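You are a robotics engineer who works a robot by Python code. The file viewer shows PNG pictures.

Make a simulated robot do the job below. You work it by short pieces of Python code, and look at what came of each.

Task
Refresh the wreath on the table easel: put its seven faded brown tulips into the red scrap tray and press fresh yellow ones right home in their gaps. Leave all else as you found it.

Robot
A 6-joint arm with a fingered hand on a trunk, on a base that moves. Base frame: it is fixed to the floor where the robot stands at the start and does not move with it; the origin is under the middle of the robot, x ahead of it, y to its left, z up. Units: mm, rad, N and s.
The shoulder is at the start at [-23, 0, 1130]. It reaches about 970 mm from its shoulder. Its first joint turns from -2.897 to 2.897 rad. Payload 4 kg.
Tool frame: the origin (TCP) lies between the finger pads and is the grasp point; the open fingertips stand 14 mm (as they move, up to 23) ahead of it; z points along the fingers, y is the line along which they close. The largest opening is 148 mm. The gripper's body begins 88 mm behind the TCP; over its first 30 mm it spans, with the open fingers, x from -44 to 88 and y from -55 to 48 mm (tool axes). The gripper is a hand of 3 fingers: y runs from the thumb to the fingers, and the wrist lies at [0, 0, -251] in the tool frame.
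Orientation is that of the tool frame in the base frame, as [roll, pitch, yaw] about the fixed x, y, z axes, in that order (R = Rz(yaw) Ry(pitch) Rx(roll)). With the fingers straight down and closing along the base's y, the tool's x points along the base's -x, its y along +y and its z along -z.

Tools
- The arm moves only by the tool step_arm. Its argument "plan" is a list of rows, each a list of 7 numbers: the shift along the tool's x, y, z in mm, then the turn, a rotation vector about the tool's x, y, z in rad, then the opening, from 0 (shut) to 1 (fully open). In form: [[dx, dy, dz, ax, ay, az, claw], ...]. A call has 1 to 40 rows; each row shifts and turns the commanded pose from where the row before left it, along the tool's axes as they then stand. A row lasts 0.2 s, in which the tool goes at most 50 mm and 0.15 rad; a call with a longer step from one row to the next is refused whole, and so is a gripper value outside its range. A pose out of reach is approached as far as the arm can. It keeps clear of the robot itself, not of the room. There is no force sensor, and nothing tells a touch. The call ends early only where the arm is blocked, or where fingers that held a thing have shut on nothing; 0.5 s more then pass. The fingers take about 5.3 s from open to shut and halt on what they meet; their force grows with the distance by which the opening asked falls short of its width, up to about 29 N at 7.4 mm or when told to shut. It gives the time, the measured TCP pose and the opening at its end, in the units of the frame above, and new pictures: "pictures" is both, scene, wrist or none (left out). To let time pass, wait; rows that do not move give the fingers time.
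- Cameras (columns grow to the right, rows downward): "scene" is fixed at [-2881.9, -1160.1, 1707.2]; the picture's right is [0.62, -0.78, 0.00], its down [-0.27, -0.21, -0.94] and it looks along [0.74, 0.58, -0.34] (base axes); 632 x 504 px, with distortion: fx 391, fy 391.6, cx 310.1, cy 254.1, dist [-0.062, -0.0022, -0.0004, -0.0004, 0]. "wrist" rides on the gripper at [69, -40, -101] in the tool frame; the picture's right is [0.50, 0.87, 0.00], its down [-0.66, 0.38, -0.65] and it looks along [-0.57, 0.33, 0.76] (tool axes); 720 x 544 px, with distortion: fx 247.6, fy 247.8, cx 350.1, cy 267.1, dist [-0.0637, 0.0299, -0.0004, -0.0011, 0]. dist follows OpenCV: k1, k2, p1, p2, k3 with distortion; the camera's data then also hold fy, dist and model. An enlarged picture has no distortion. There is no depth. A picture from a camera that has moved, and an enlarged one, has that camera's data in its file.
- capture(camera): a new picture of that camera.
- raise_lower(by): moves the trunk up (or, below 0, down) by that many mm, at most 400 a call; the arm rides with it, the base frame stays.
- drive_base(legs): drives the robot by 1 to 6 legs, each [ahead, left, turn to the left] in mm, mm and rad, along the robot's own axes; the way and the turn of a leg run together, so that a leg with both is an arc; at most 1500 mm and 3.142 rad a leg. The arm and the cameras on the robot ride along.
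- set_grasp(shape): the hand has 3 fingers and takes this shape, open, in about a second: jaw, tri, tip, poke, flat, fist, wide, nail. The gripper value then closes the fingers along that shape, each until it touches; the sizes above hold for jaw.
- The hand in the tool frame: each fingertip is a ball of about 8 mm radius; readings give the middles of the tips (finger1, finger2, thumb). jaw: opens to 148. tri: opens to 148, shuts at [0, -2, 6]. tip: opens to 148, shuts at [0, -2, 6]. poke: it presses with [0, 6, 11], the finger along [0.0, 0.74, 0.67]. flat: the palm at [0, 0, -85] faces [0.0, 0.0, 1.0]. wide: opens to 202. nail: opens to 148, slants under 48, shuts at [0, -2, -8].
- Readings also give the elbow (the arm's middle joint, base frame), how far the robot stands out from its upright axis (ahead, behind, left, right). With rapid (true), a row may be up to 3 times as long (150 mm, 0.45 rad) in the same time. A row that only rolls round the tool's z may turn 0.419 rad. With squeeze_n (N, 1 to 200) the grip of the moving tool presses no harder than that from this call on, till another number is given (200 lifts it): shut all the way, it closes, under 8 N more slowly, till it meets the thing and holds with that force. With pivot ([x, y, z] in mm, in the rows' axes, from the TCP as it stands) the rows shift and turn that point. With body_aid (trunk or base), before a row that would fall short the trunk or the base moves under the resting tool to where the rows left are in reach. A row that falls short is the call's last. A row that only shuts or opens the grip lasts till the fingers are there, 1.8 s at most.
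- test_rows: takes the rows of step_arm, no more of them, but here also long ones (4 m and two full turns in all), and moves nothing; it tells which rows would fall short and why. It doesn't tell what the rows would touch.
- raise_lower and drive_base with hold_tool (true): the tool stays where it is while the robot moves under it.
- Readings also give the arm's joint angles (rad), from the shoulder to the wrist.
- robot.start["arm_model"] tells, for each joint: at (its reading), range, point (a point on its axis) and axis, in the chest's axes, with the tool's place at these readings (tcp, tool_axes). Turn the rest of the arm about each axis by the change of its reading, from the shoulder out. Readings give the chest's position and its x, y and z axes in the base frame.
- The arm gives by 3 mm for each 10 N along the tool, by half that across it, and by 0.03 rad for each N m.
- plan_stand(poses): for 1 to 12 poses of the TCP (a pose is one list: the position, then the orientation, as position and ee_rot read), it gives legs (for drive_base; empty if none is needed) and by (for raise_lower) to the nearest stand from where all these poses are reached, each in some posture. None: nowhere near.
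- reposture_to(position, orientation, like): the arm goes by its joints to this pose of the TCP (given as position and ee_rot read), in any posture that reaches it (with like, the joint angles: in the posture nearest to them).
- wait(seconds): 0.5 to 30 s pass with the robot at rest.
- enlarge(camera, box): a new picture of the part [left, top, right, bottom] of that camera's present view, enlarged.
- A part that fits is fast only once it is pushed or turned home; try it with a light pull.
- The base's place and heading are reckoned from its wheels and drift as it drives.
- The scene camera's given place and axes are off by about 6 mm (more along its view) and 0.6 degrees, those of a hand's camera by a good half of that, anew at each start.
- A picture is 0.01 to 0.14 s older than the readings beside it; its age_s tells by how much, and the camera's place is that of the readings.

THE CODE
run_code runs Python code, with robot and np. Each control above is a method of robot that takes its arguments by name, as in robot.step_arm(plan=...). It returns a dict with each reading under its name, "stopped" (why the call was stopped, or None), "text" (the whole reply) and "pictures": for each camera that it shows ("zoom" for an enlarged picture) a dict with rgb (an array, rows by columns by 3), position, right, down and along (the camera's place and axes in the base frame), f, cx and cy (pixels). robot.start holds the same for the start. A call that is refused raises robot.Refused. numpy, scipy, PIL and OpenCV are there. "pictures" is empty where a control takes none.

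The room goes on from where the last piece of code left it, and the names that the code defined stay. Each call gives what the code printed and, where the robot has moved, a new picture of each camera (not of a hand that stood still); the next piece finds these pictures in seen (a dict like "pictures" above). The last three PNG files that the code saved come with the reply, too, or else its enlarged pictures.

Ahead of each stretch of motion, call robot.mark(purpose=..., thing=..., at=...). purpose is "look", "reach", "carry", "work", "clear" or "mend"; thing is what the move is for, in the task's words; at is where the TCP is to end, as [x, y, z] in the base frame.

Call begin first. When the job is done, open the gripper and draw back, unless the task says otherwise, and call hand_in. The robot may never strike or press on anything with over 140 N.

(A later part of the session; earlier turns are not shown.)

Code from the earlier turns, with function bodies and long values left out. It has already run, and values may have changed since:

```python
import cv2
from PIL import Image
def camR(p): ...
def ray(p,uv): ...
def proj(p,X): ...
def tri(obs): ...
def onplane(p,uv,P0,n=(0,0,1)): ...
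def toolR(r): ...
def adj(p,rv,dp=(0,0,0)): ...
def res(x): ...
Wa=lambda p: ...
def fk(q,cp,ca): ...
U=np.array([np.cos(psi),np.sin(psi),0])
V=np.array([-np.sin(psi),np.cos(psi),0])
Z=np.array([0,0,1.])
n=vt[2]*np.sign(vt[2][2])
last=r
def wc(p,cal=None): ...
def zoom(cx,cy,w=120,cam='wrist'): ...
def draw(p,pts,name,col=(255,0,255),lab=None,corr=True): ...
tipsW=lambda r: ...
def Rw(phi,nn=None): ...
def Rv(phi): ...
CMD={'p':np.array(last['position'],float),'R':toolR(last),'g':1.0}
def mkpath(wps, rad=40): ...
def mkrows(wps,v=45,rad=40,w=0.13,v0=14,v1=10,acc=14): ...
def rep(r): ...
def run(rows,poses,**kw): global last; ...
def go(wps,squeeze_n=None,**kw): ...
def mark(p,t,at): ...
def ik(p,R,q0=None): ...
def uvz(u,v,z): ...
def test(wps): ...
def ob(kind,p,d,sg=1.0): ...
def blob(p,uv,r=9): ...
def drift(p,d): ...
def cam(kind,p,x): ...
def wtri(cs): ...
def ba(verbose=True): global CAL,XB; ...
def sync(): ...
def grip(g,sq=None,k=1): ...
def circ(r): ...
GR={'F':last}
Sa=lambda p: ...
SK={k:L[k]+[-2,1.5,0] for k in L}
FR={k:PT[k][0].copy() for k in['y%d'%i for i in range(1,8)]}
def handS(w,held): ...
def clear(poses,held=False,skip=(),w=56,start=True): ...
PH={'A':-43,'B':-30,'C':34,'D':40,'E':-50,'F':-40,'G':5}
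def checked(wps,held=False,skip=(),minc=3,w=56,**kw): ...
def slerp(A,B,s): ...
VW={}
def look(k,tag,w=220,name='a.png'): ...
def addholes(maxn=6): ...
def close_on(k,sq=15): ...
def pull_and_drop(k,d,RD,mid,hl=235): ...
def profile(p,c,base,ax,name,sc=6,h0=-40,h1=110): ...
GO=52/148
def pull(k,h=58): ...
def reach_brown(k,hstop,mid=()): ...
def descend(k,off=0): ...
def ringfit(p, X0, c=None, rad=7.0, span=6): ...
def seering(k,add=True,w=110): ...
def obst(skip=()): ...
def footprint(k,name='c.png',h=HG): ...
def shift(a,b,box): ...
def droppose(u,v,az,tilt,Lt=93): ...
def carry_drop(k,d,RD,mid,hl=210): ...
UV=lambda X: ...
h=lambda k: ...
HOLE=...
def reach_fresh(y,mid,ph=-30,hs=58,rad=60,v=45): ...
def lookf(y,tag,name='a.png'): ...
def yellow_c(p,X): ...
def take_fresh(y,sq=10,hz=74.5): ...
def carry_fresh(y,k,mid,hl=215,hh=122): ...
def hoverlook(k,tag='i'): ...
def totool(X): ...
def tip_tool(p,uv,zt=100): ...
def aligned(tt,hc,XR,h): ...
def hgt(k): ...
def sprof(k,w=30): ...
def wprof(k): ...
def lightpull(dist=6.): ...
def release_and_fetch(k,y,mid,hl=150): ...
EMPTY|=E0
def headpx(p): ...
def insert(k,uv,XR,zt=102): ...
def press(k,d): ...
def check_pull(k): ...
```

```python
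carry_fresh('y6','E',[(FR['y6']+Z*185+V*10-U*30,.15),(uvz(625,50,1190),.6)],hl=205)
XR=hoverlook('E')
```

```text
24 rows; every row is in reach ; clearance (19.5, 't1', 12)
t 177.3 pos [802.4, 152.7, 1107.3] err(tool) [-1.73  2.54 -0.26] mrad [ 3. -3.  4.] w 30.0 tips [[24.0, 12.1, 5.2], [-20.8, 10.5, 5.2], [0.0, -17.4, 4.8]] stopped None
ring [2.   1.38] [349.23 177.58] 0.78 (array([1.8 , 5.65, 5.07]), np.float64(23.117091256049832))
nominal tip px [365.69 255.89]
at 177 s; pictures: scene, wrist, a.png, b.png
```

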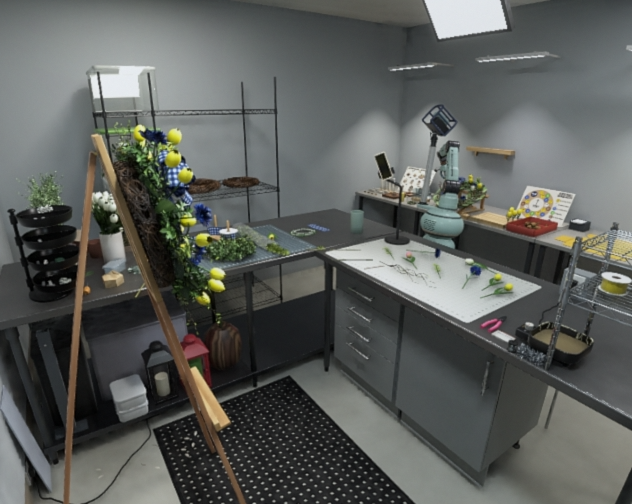

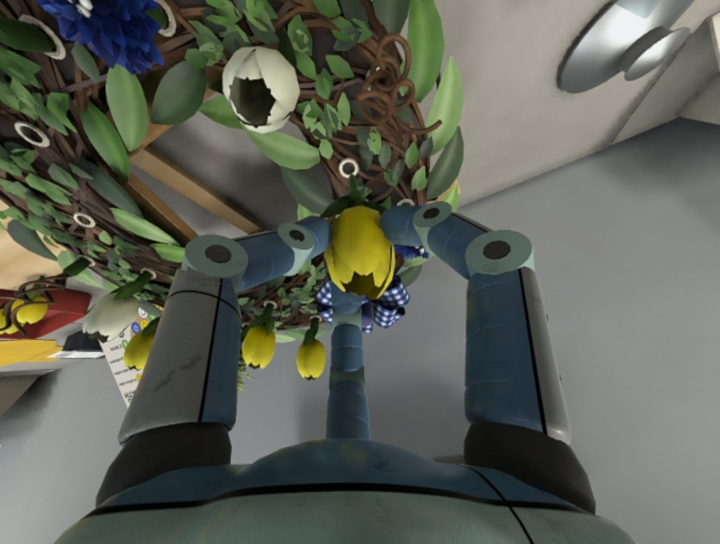

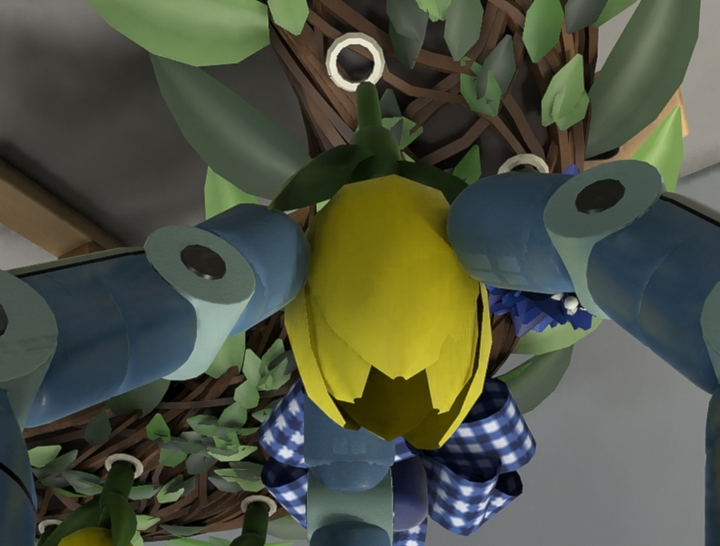

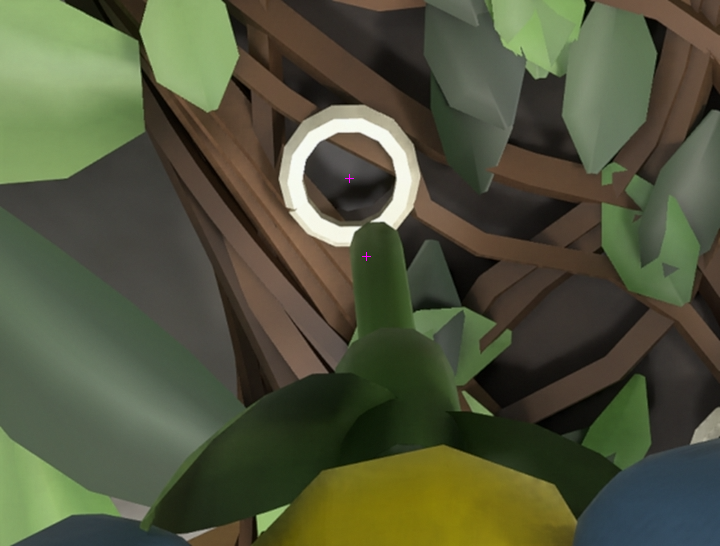

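```python
def insert(k,uv,XR,zt=102):
    h0=headpx(VW[k+'i'])
    tt=tip_tool(VW[k+'i2'],uv,zt);hc=circ(last)[0];print('tip',tt,'head',hc,'ring',totool(XR),'headpx',h0)
    sync();p,R=aligned(tt,hc,XR,0);print('clear',clear([(p-38*n,R,0)],skip=[k],start=False,w=46))
    mark('work','fresh yellow tulip',p-37*n)
    go([(p+6*n,R,0),(p-19*n,R,0)],v=[9,7],rad=3,v0=6,v1=5);print(hgt(k))
    VW[k+'k']=zoom(350,240,240);h1=headpx(VW[k+'k']);print('headpx',h1)
    draw(VW[k+'k'],[],'c.png')
    a,b=hgt(k);assert np.linalg.norm(h1-h0)<14 and a-b<4.5
    go([(p-(41.5+a-b)*n,R,0)],v=3.5,v0=2.5,v1=2,acc=1,squeeze_n=20);print(hgt(k))
    hoverlook(k,'l');print('headpx',headpx(VW[k+'l']))
insert('E',(377,243),XR,101.5)
```

```text
tip [  1.14   0.85 101.5 ] head [1.8  5.65 5.07] ring [ -0.3   -2.13 122.27] headpx [391.67 314.66]
clear (13.0, 't2', 0)
t 178.9 pos [810.1, 142.0, 1068.9] err(tool) [-0.81 -0.93 -0.62] mrad [1. 3. 1.] w 30.0 tips [[24.0, 12.1, 5.2], [-20.8, 10.5, 5.2], [0.0, -17.4, 4.8]] stopped None
(82.9, 82.3)
headpx [392.82 316.15]
t 180.9 pos [818.0, 140.8, 1054.5] err(tool) [-0.36  1.21 -7.25] mrad [-3.  7.  2.] w 30.0 tips [[24.0, 11.8, 3.8], [-17.5, 10.0, 3.0], [0.1, -16.0, 5.5]] stopped None
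(66.5, 59.2)
ring [-0.37 -0.  ] [401.26 387.84] 0.43 (array([3.49, 5.25, 4.1 ]), np.float64(21.52437671706304))
nominal tip px [364.53 288.18]
headpx [397.75 320.1 ]
at 181 s; pictures: scene, wrist, c.png, a.png, b.png
```

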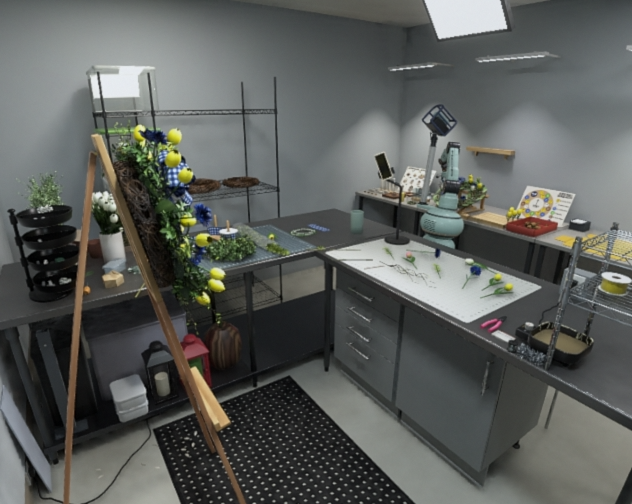

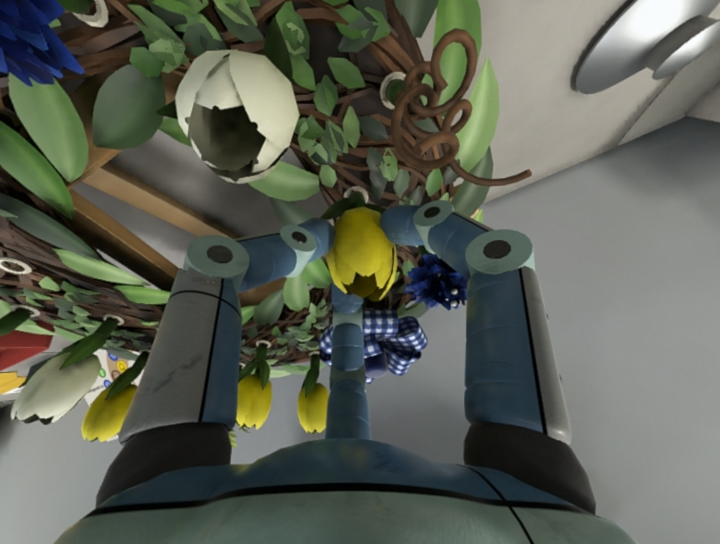

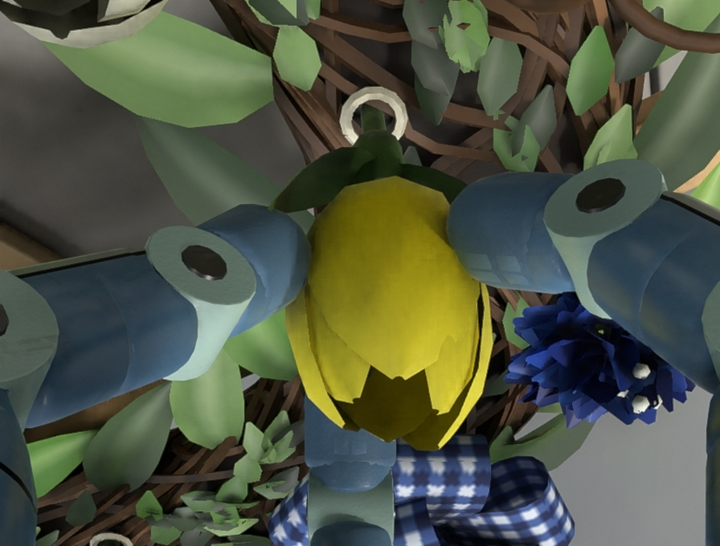

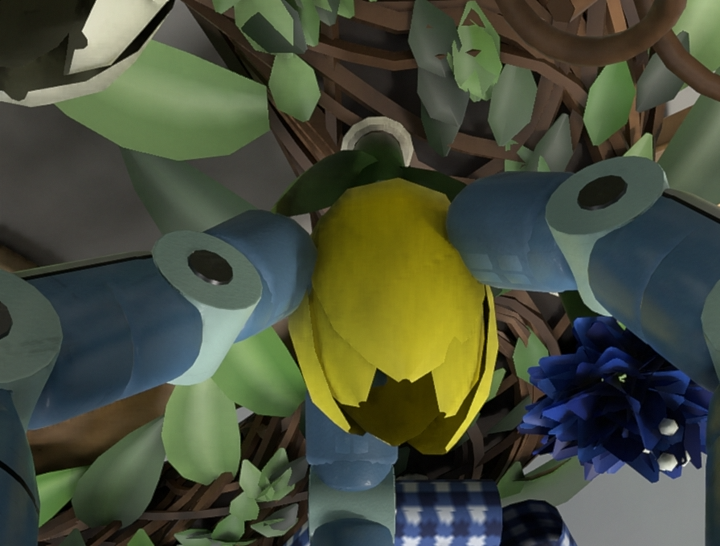

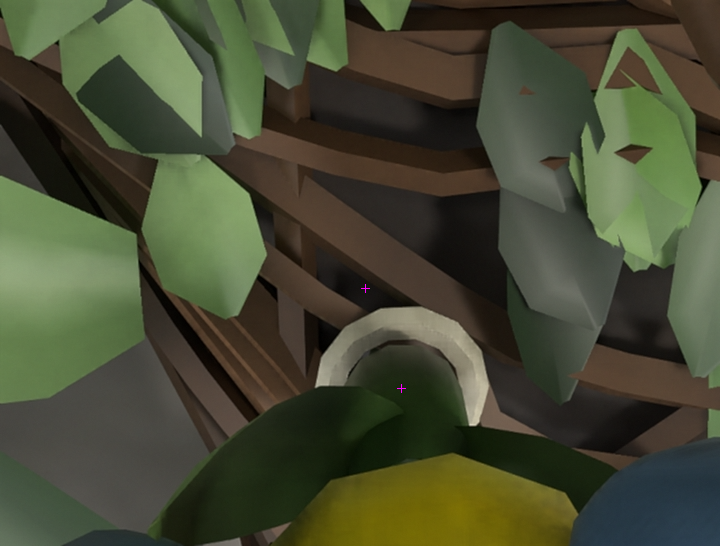

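```python
def check_pull(k):
    a,b=hgt(k);u=a-b-2
    mark('work','fresh yellow tulip',CMD['p']+(max(u,0)+6)*n)
    if u>1: go([(CMD['p']+u*n,CMD['R'],0)],v=4,v0=4,v1=3,acc=2);lightpull(6)
    else: lightpull(6+u)
    print('before',a,'after',hgt(k));hoverlook(k,'m');print('headpx',headpx(VW[k+'m']))
    ims=[]
    for kk,t in((k,'l'),(k,'m'),('F','m')):
        u,v=ringfit(VW[kk+t+'2'],SK[kk])[1].astype(int);ims.append(VW[kk+t+'2']['rgb'][v-125:v+75,u-125:u+125])
    Image.fromarray(np.hstack(ims)).resize((1500,400),Image.BICUBIC).save('b.png')
check_pull('E')
```

```text
t 181.7 pos [817.6, 140.0, 1053.9] err(tool) [-1.    0.11 -1.51] mrad [1. 4. 0.] w 30.1 tips [[24.0, 11.8, 3.8], [-18.6, 9.9, 4.4], [0.0, -16.2, 4.9]] stopped None
t 183.2 pos [815.7, 140.4, 1055.2] err(tool) [-0.53 -1.22  2.46] mrad [ 3.  3. -0.] w 29.1 tips [[25.7, 12.7, 5.3], [-20.8, 11.3, 6.5], [0.2, -18.4, 5.3]] stopped None
before 66.5 after (68.0, 70.5)
ring [-0.87  0.62] [401.16 364.58] 0.48 (array([2.64, 5.6 , 5.7 ]), np.float64(24.1253419137446))
nominal tip px [339.51 259.5 ]
headpx [395.42 312.02]
at 183 s; pictures: scene, wrist, a.png, b.png
```

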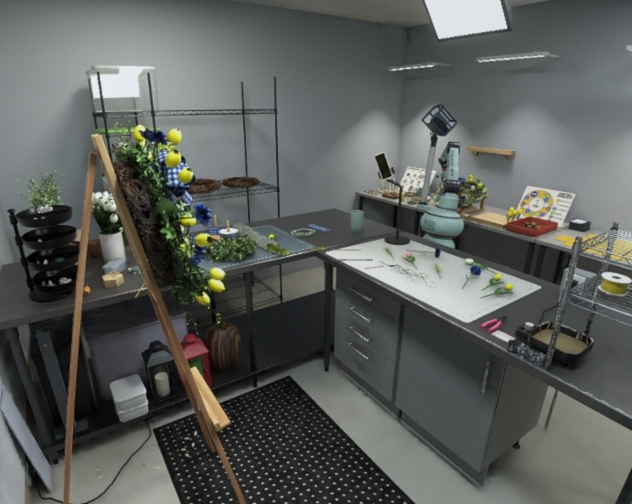

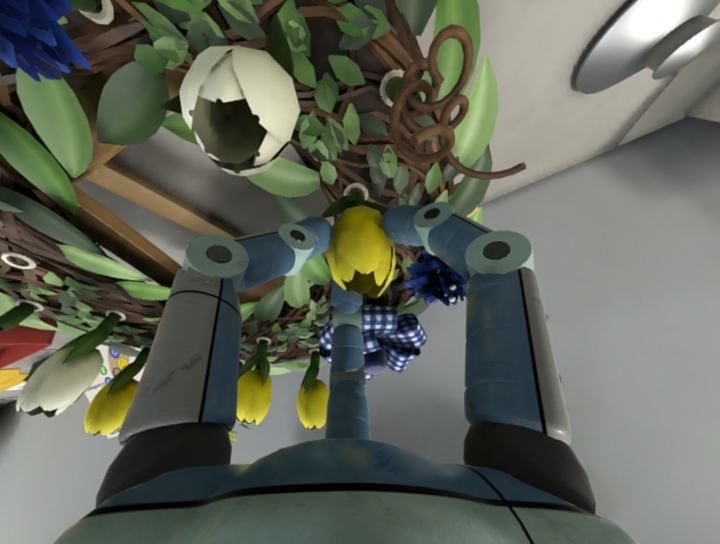

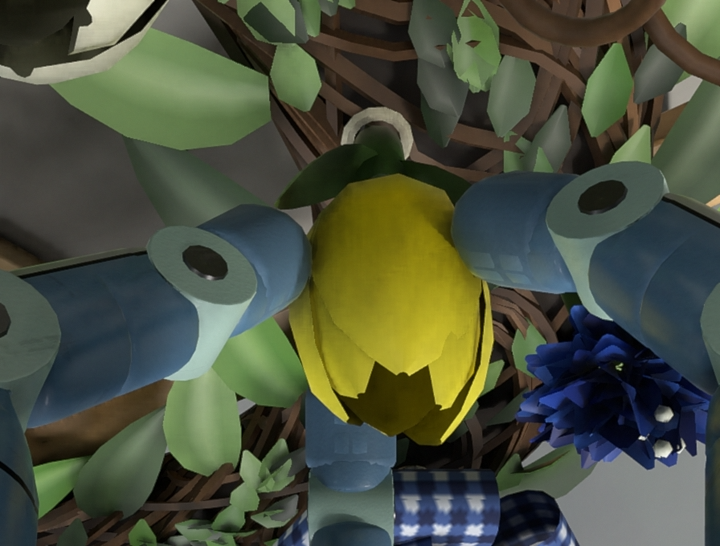

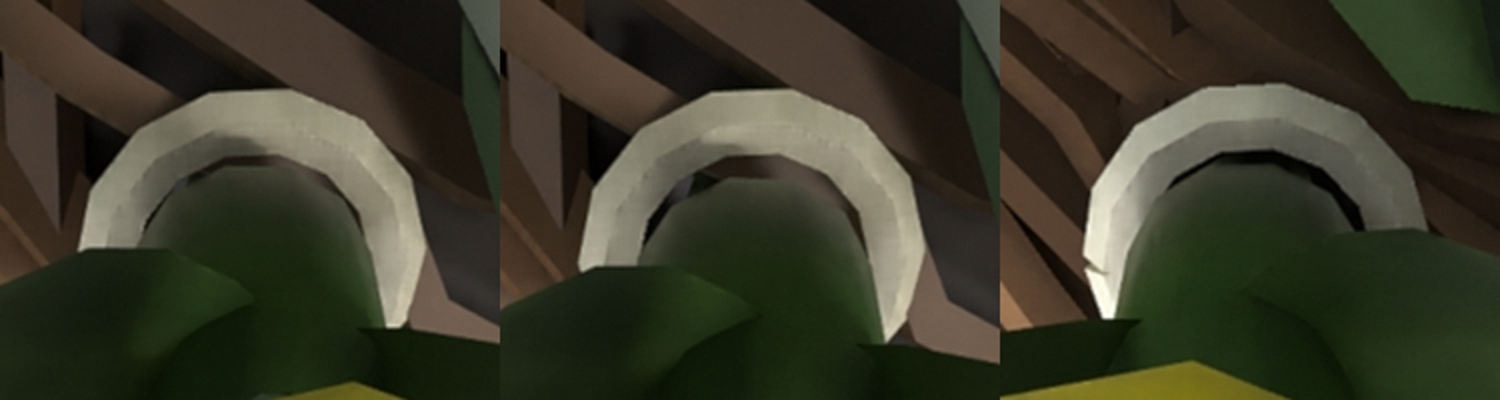

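```python
def cmpring(items,name='b.png'):
    ims=[]
    for key,kk in items:
        p=VW[key] if isinstance(key,str) else key;X,uv,_=ringfit(p,SK[kk]);c=wc(p);s_=20/(p['f']/((X-c['position'])@c['along']))
        M=np.array([[s_,0,230-s_*uv[0]],[0,s_,230-s_*uv[1]]]);ims.append(cv2.warpAffine(np.ascontiguousarray(p['rgb']),M,(460,420),flags=cv2.INTER_CUBIC))
    Image.fromarray(np.hstack(ims)).save(name)
lightpull(4);print(hgt('E'));hoverlook('E','n');print(headpx(VW['En']))
cmpring([('Em2','E'),('En2','E'),('Eg','E')])
```

```text
t 184.6 pos [815.8, 140.0, 1060.3] err(tool) [-2.06  0.53  1.96] mrad [ 3.  3. -0.] w 28.9 tips [[24.7, 11.8, 4.3], [-20.8, 11.3, 6.5], [0.2, -18.4, 5.3]] stopped None
(72.6, 74.5)
ring [-0.12  0.62] [397.78 348.83] 0.48 (array([2.02, 5.16, 5.37]), np.float64(23.631461428346192))
nominal tip px [350.91 279.74]
[393.35 298.9 ]
at 185 s; pictures: scene, wrist, a.png, b.png
```

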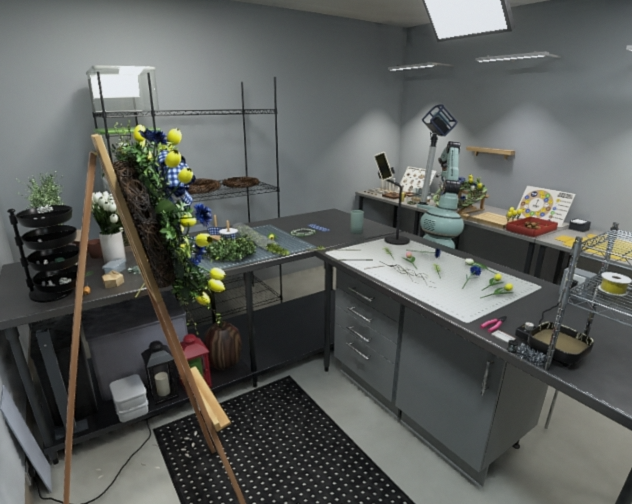

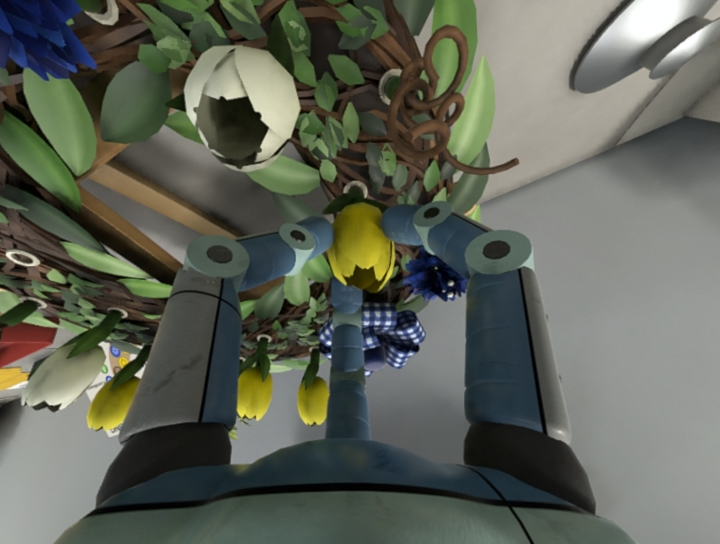

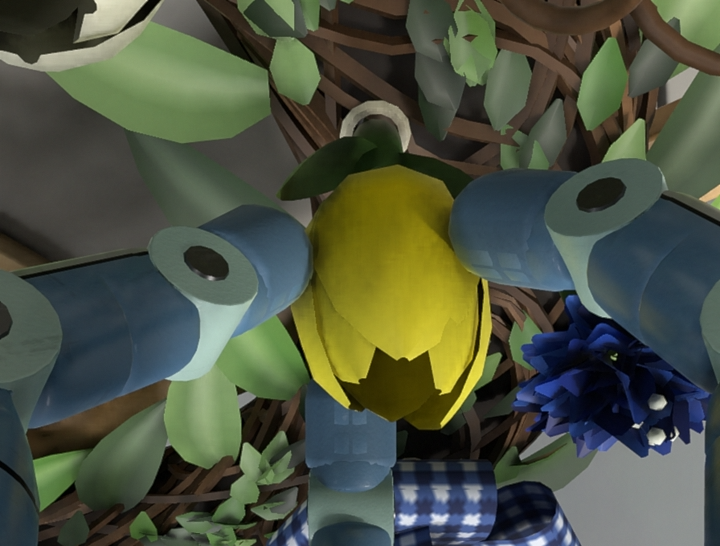

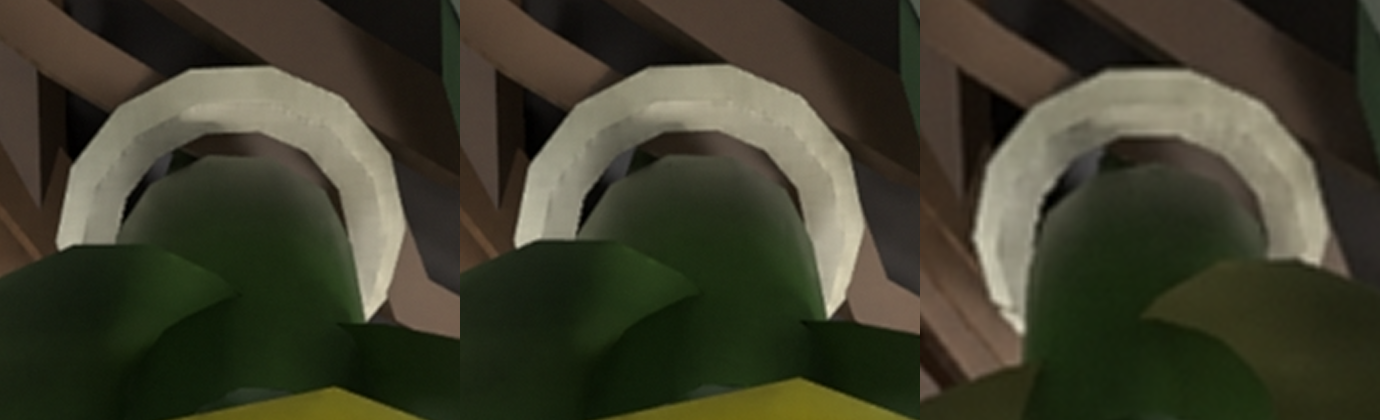

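```python
PF=-58
def release_and_fetch(k,y,mid,hl=150):
    c=circ(last)[0];off=toolR(last)@np.r_[c[:2],0]
    mark('clear','fresh yellow tulip',SK[k]+hl*n)
    grip(GO);EMPTY.discard(k);sync()
    VW[k+'r']=zoom(350,225,160)
    p0=CMD['p'].copy();R=Rv(PF);R0=CMD['R']
    wps=[(p0+off*.7+8*n,R0,GO),(p0+off+45*n,R0,GO),(SK[k]+hl*n,slerp(R0,R,.05),GO)]+[(m,slerp(R0,R,s_),GO) for m,s_ in mid]+[(FR[y]+Z*95,R,GO),(FR[y]+Z*58,R,GO)]
    rows,poses=checked(wps,skip=[k],rad=[4,0,35]+[100]*len(mid)+[45],v=[12,24,40]+[45]*len(mid)+[45,25],w=52,v0=8,v1=8)
    print('own',clear(poses[2:],start=False,w=52))
    mark('reach','fresh yellow tulip',FR[y]+Z*8);run(rows,poses)
    lookf(y,'h');draw(VW[k+'r'],[],'b.png')
def take_fresh(y,sq=10,hz=74.5):
    uv,sz=yellow_c(VW[y+'h'],FR[y]);X=onplane(wc(VW[y+'h']),uv,HOLE[y][2]+68.5);print('head',uv,sz,UV(X-HOLE[y]))
    assert np.linalg.norm((X-FR[y])[:2])<6
    tgt=np.r_[(X-1.5*U+.5*V)[:2],HOLE[y][2]+hz];R=Rv(PF);sync()
    rows,poses=checked([(tgt+Z*34,R,GO),(tgt,R,GO)],skip=[y],v=[16,16],rad=8,v1=6,v0=10,w=52);run(rows,poses)
    VW[y+'g']=zoom(350,240,240)
    grip(0,sq);print(circ(last));GR[y]=last;VW[y+'c']=zoom(350,240,240)
    Image.fromarray(np.hstack([VW[y+'g']['rgb'][:,150:570],VW[y+'c']['rgb'][:,150:570]])).save('c.png')
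    assert 20<circ(last)[1]<27
release_and_fetch('E','y5',[(uvz(690,20,1150),.55)],hl=160)
```

```text
t 185.6 pos [813.7, 141.8, 1061.1] err(tool) [-0.05 -0.48  0.16] mrad [ 3.  3. -0.] w 53.4 tips [[31.9, 17.8, 5.8], [-29.6, 17.0, 6.1], [0.2, -34.6, 6.1]] stopped None
22 rows; every row is in reach ; clearance (14.5, 't2', 0)
own (30.0, 'y5', 19)
t 190.4 pos [656.4, -492.7, 975.5] err(tool) [-0.38  0.03  3.16] mrad [-3.  3. -1.] w 52.6 tips [[29.7, 17.1, 6.6], [-29.6, 17.0, 6.1], [0.2, -34.6, 6.1]] stopped None
[[360.37 310.59]
 [357.96 186.39]] 787.9
at 190 s; pictures: scene, wrist, a.png, b.png
```

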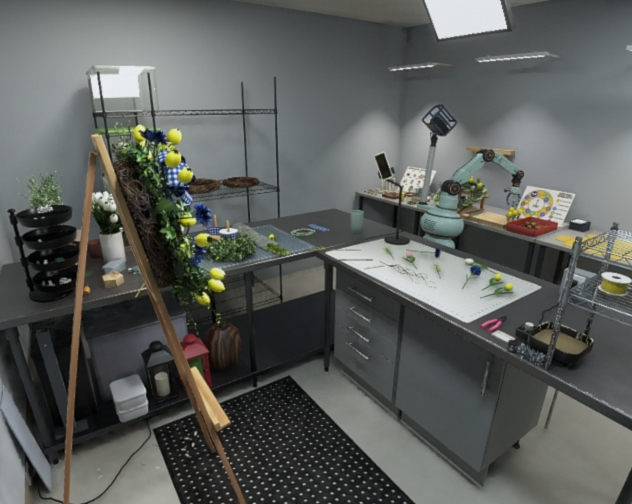

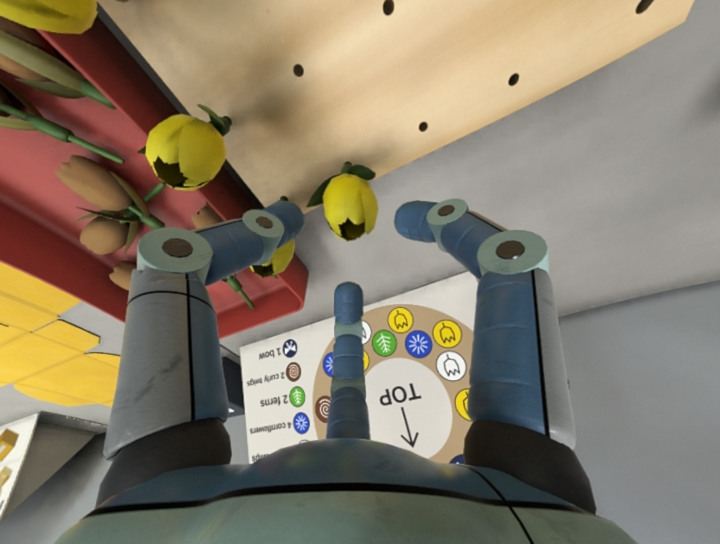

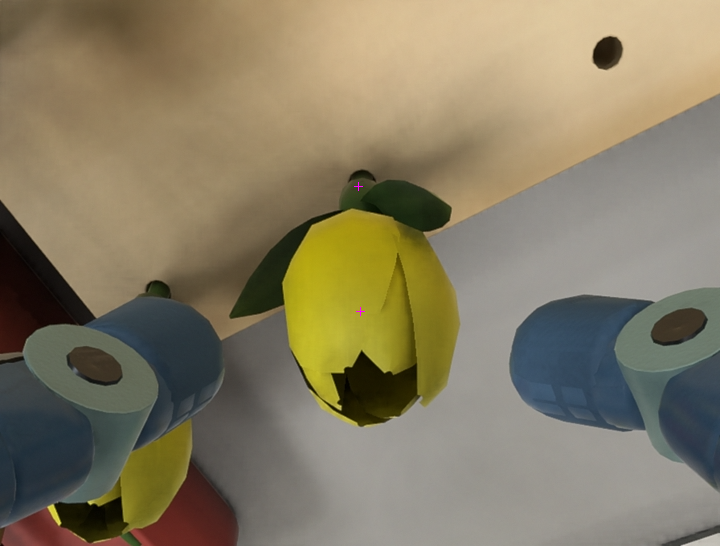

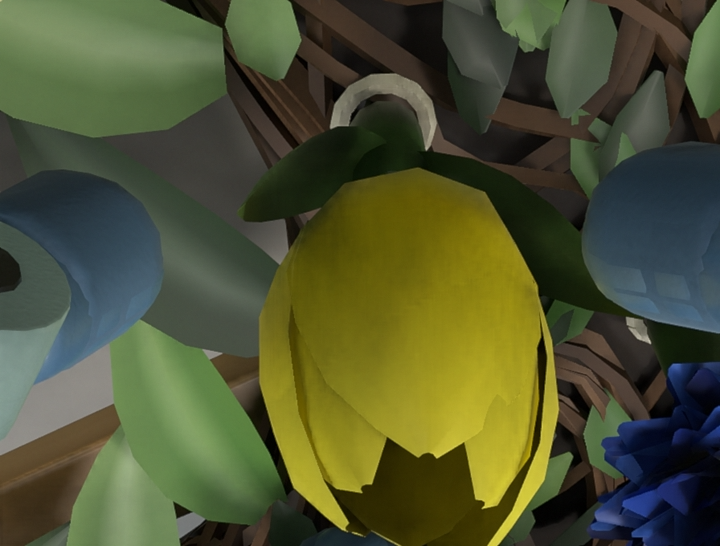

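```python
take_fresh('y5')
carry_fresh('y5','D',[(FR['y5']+Z*150+V*25-U*25,.12),(uvz(612,30,1160),.55)],hl=220)
XR=hoverlook('D')
```

```text
head [368.85 315.72] (np.int64(175), np.int64(217)) [ 4.21  0.61 68.5 ]
4 rows; every row is in reach ; clearance (31.9, 'y3', 3)
t 191.7 pos [657.3, -490.7, 931.7] err(tool) [-0.85  0.94 -2.53] mrad [-5.  1. -1.] w 52.6 tips [[29.7, 17.1, 6.6], [-29.6, 17.0, 6.1], [0.2, -34.6, 6.1]] stopped None
t 193.0 pos [657.3, -490.8, 931.7] err(tool) [-0.95  0.91 -2.54] mrad [-3.  1. -1.] w 31.2 tips [[20.0, 12.1, 6.2], [-18.6, 10.1, 6.0], [-0.5, -23.6, 6.0]] stopped None
(array([ 1.32, -0.91,  6.07]), np.float64(22.76249228869967), array([ 656.1 , -489.74,  925.63]))
27 rows; every row is in reach ; clearance (29.7, 'f1', 19)
t 198.8 pos [675.2, 196.8, 1045.1] err(tool) [1.11 0.24 1.51] mrad [0. 1. 3.] w 31.9 tips [[20.0, 12.1, 6.2], [-17.3, 10.6, 6.4], [-0.4, -23.0, 4.5]] stopped None
ring [0.12 1.  ] [350.28 202.42] 0.72 (array([ 1.84, -0.82,  5.7 ]), np.float64(22.28938358205299))
nominal tip px [365.37 256.86]
at 199 s; pictures: scene, wrist, c.png, a.png, b.png
```

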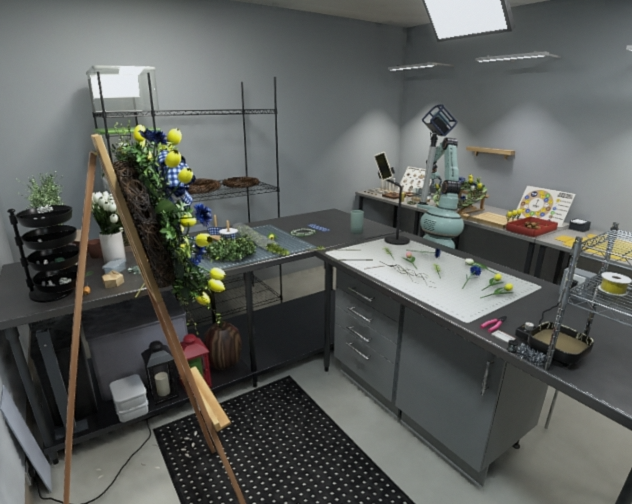

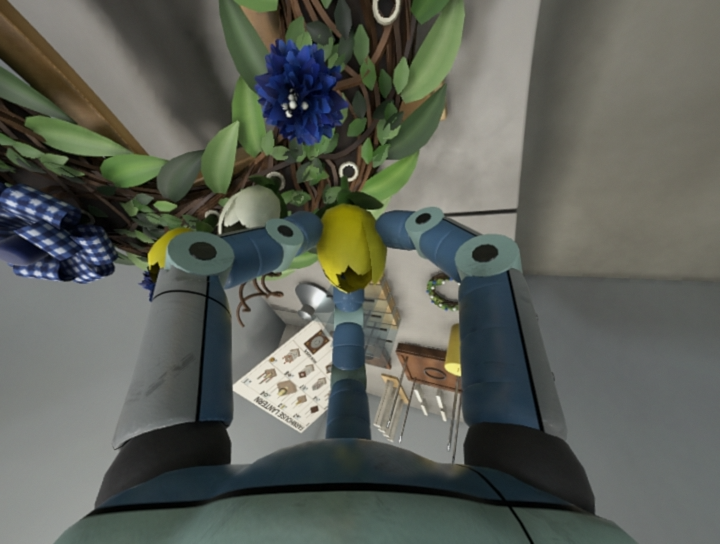

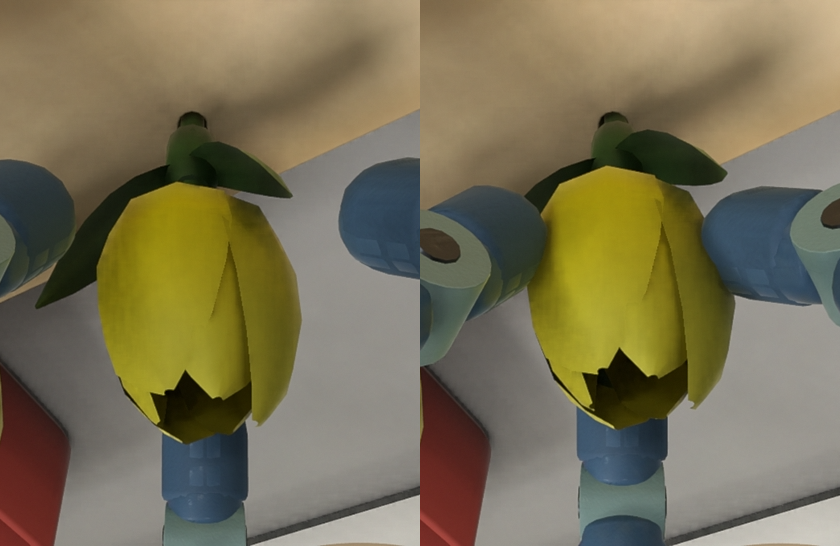

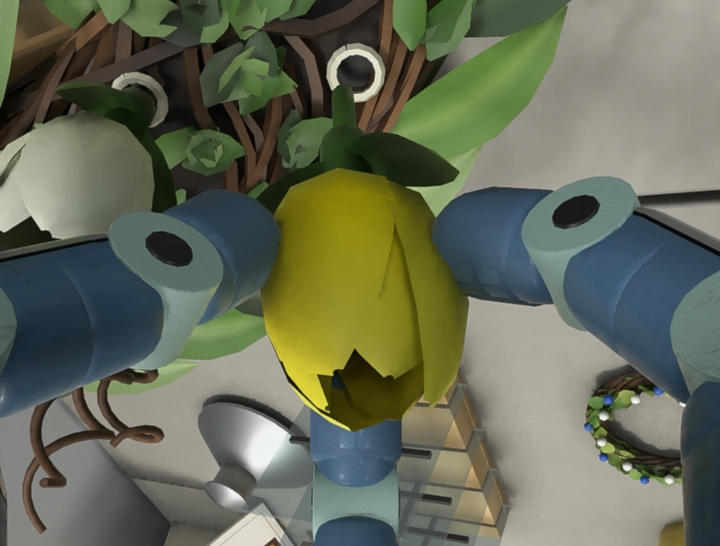

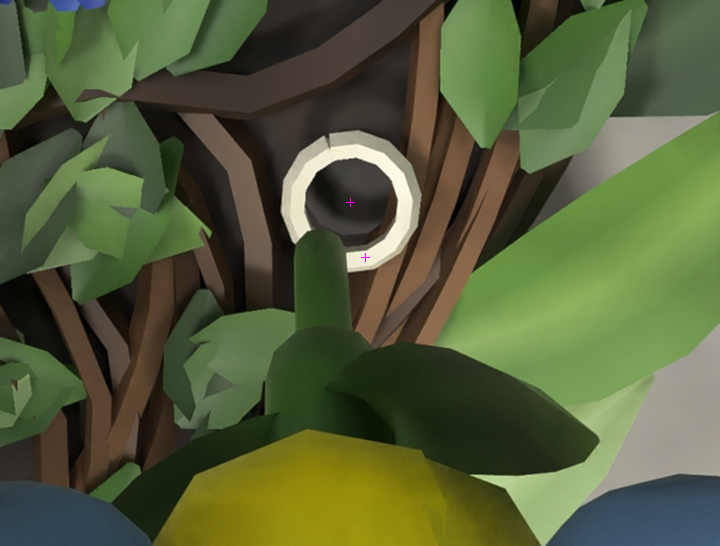

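```python
insert('D',(320,250),XR,103.5)
```

```text
tip [ -3.24  -4.25 103.5 ] head [ 1.84 -0.82  5.7 ] ring [ -1.95  -0.93 120.49] headpx [360.97 298.85]
clear (11.9, 'wl', 0)
t 200.7 pos [693.1, 194.7, 1017.5] err(tool) [-1.83 -0.02 -3.55] mrad [ 2. -1. -2.] w 32.4 tips [[20.0, 12.1, 6.2], [-19.1, 10.5, 6.7], [-0.4, -23.0, 4.5]] stopped None
(88.1, 84.6)
headpx [360.13 301.47]
t 202.5 pos [700.9, 191.8, 996.8] err(tool) [-0.76  0.36 -7.2 ] mrad [ 1. -7. -2.] w 33.5 tips [[20.2, 12.8, 5.1], [-18.3, 10.8, 5.0], [-0.5, -22.3, 3.3]] stopped None
(65.8, 58.6)
ring [0.75 0.75] [332.32 372.54] 0.47 (array([1.56, 0.14, 4.47]), np.float64(22.535500108184134))
nominal tip px [356.46 269.1 ]
headpx [364.61 309.5 ]
at 202 s; pictures: scene, wrist, c.png, a.png, b.png
```

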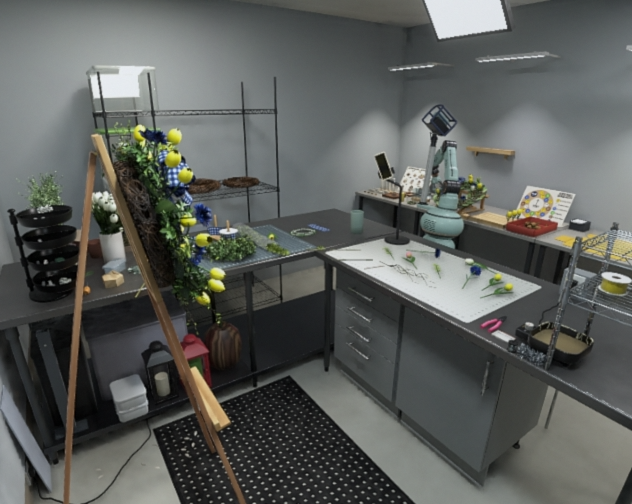

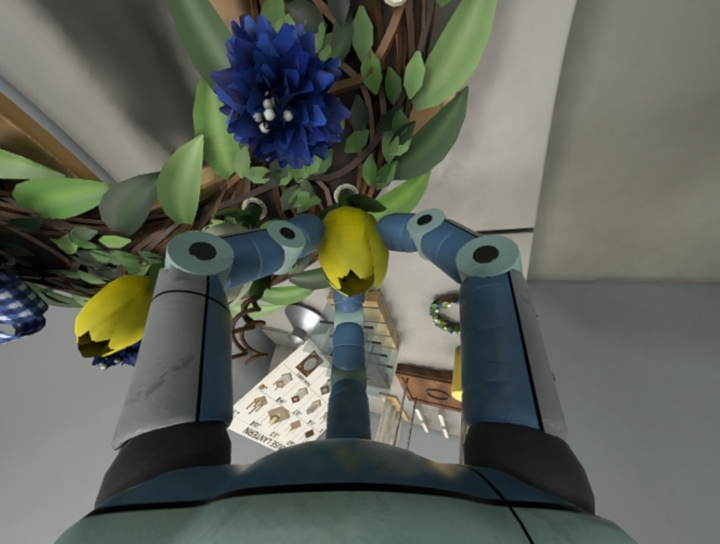

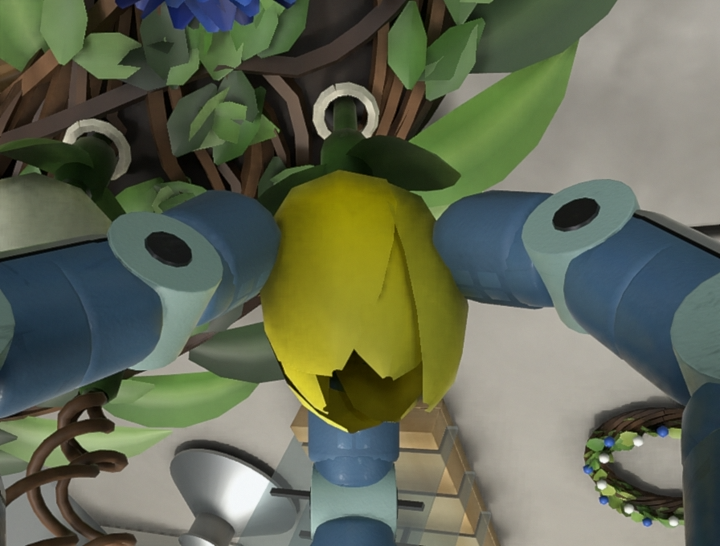

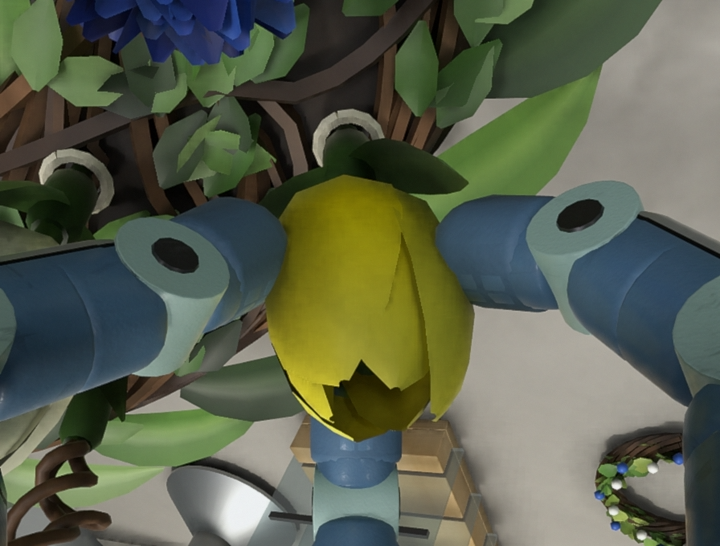

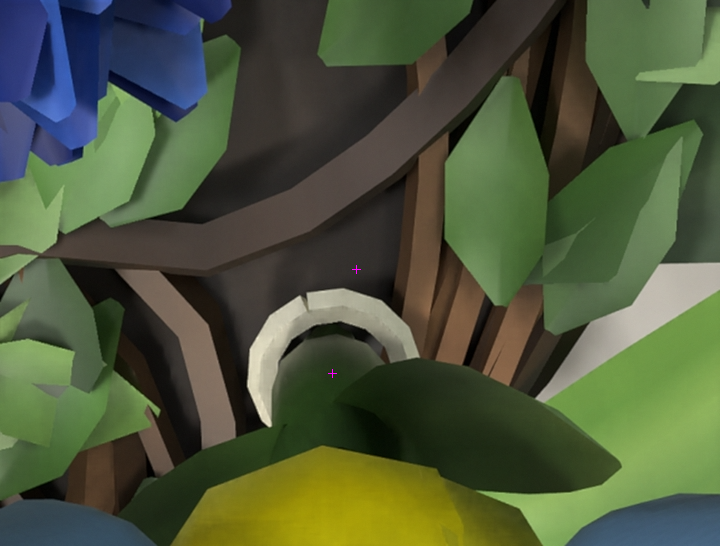

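```python
press('D',4);cmpring([('Dl2','D'),('Gl2','G'),('Dg','D')])
```

```text
t 203.1 pos [702.4, 191.8, 996.6] err(tool) [ -1.85   0.01 -10.49] mrad [ 4. -7. -1.] w 34.5 tips [[20.0, 12.0, 5.6], [-18.1, 10.0, 5.4], [-0.5, -22.3, 3.3]] stopped None
(65.0, 54.6)
ring [0.5  1.13] [334.91 369.99] 0.45 (array([ 1.54, -0.24,  4.77]), np.float64(22.150888994372554))
nominal tip px [350.11 266.63]
headpx [363.36 309.89]
at 203 s; pictures: scene, wrist, a.png, b.png
```

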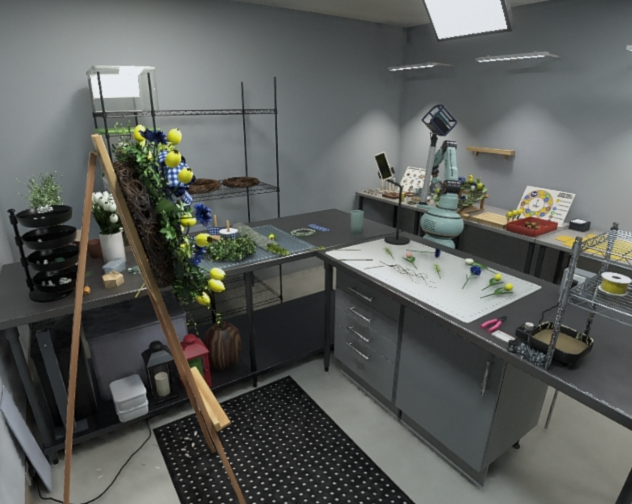

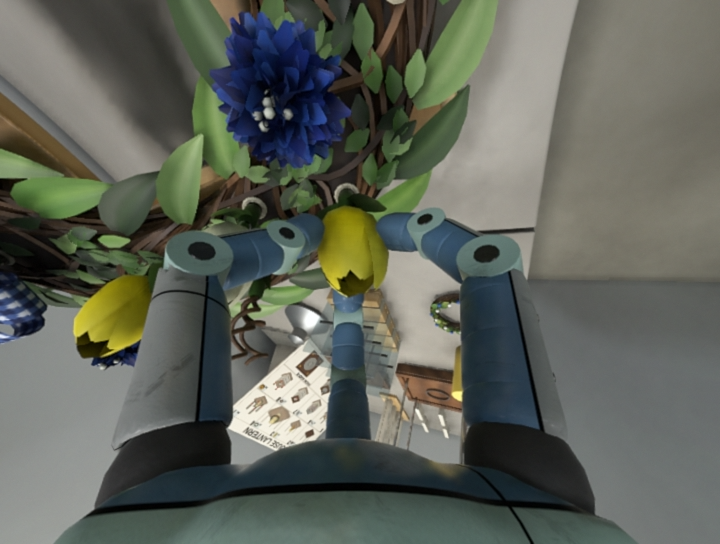

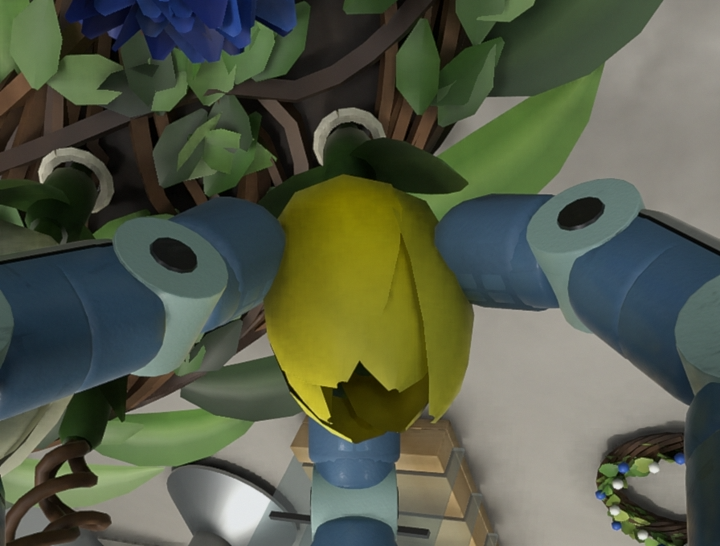

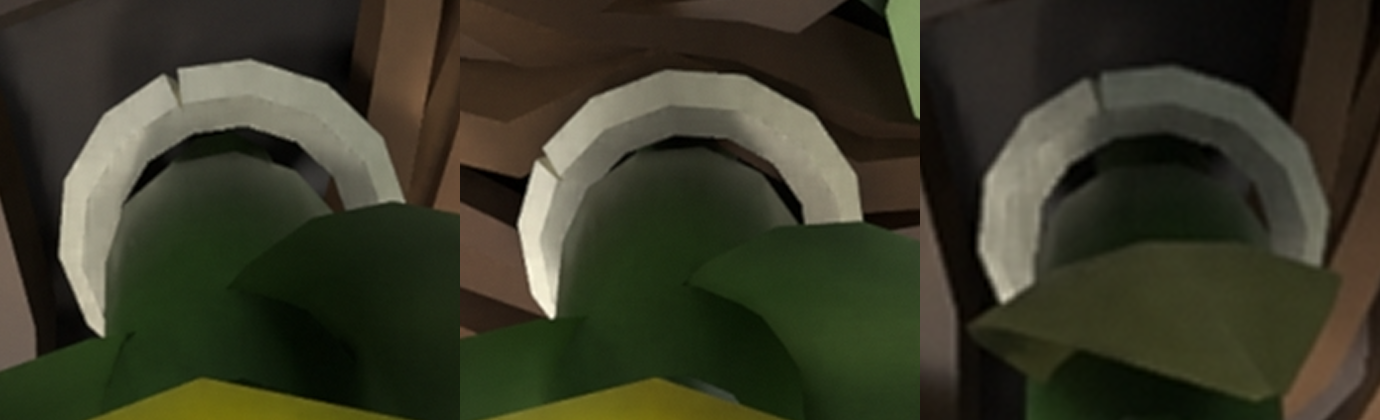

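```python
def check_pull(k,dist=8):
    a,b=hgt(k);u=a-b-2
    mark('work','fresh yellow tulip',CMD['p']+(max(u,0)+dist)*n)
    if u>1: go([(CMD['p']+u*n,CMD['R'],0)],v=4,v0=4,v1=3,acc=2);lightpull(dist)
    else: lightpull(dist+u)
    print('before',a,'after',hgt(k));hoverlook(k,'m');print('headpx',headpx(VW[k+'m']))
    cmpring([(k+'l2',k),(k+'m2',k),(k+'g',k)])
check_pull('D')
```

```text
t 203.9 pos [701.1, 190.9, 998.1] err(tool) [-1.12 -0.98 -3.85] mrad [ 2. -3. -1.] w 34.7 tips [[20.0, 12.0, 5.6], [-18.1, 10.0, 5.4], [-0.5, -22.3, 3.3]] stopped None
t 205.6 pos [699.3, 191.6, 1001.9] err(tool) [-1.22 -0.88 -0.11] mrad [ 3.  0. -3.] w 32.0 tips [[20.8, 11.7, 5.7], [-18.5, 10.0, 5.9], [-0.3, -23.5, 5.7]] stopped None
before 65.0 after (71.0, 71.0)
ring [0.87 0.87] [339.33 362.31] 0.41 (array([ 1.65, -0.75,  5.77]), np.float64(22.837693768534415))
nominal tip px [359.31 267.21]
headpx [360.13 291.63]
at 206 s; pictures: scene, wrist, a.png, b.png
```

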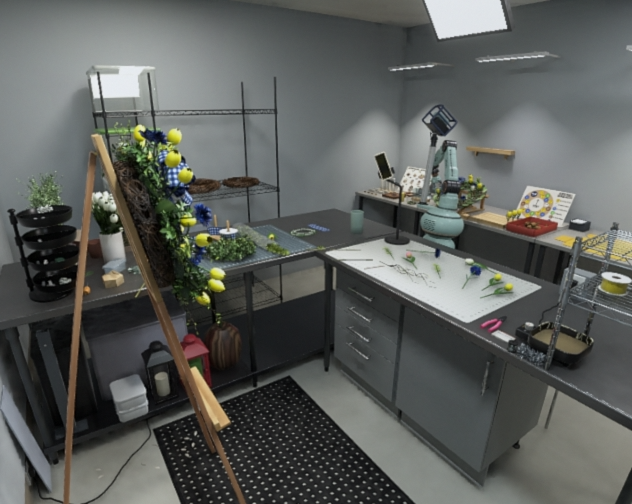

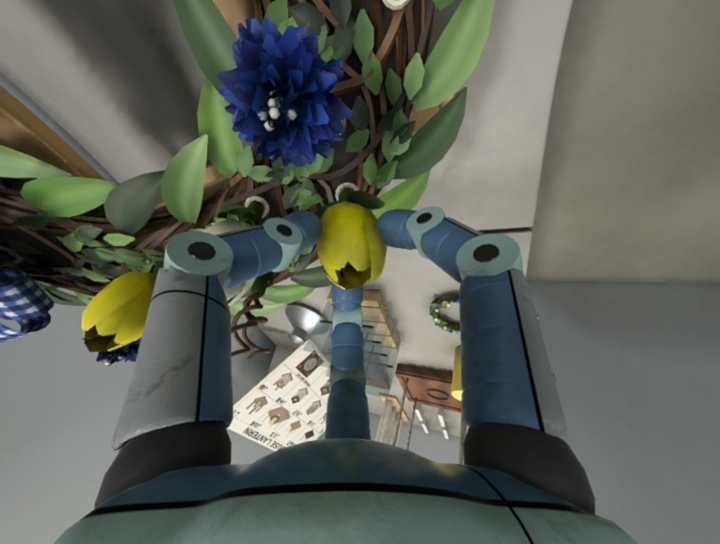

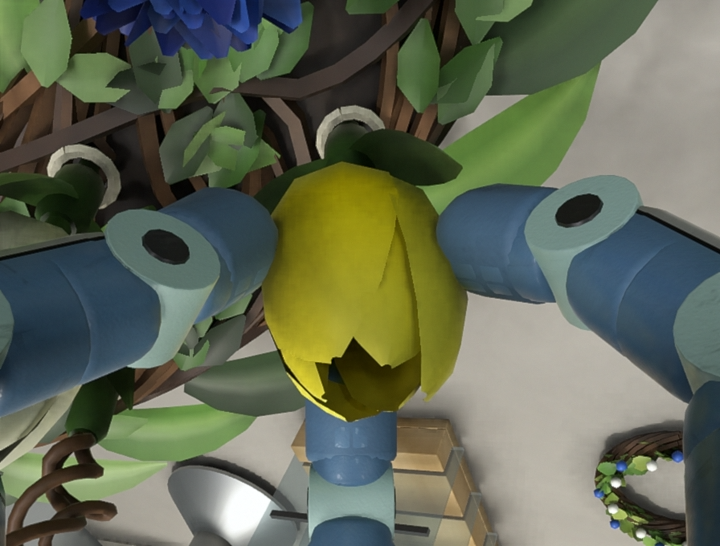

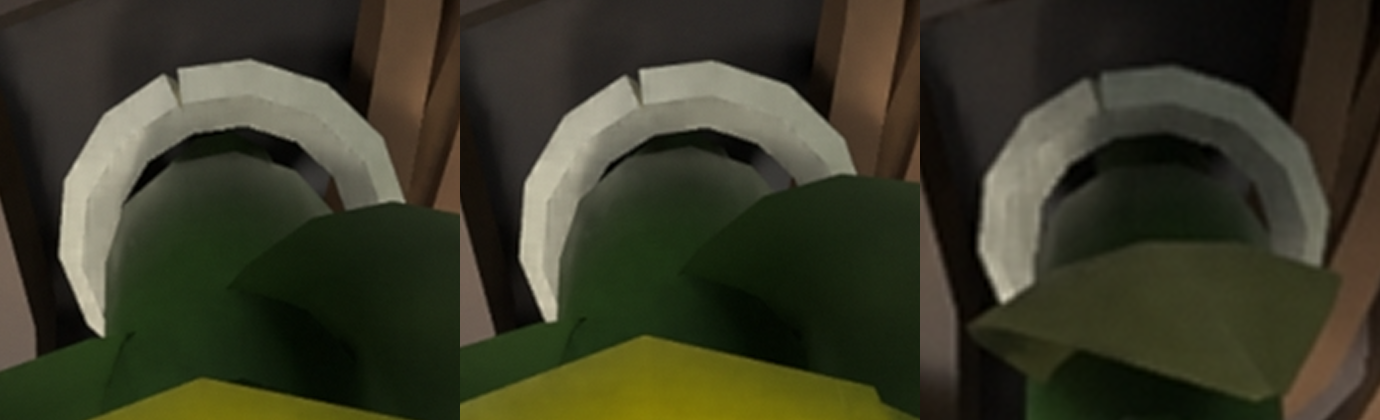

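```python
release_and_fetch('D','y4',[(uvz(640,20,1125),.5)],hl=160)
```

```text
t 206.7 pos [698.8, 192.2, 1003.1] err(tool) [-1.34 -0.44 -1.47] mrad [ 3. -1. -2.] w 53.3 tips [[30.2, 16.8, 6.1], [-28.7, 16.7, 5.8], [0.0, -34.4, 6.4]] stopped None
23 rows; every row is in reach ; clearance (11.7, 'wl', 0)
own (30.0, 'y4', 20)
t 211.8 pos [637.7, -558.5, 980.4] err(tool) [-2.02  1.95 -1.47] mrad [-2.  0. -5.] w 53.3 tips [[30.2, 16.8, 6.1], [-29.8, 16.8, 6.3], [0.0, -34.4, 6.4]] stopped None
[[357.34 307.86]
 [357.42 185.22]] 787.6
at 212 s; pictures: scene, wrist, a.png, b.png
```

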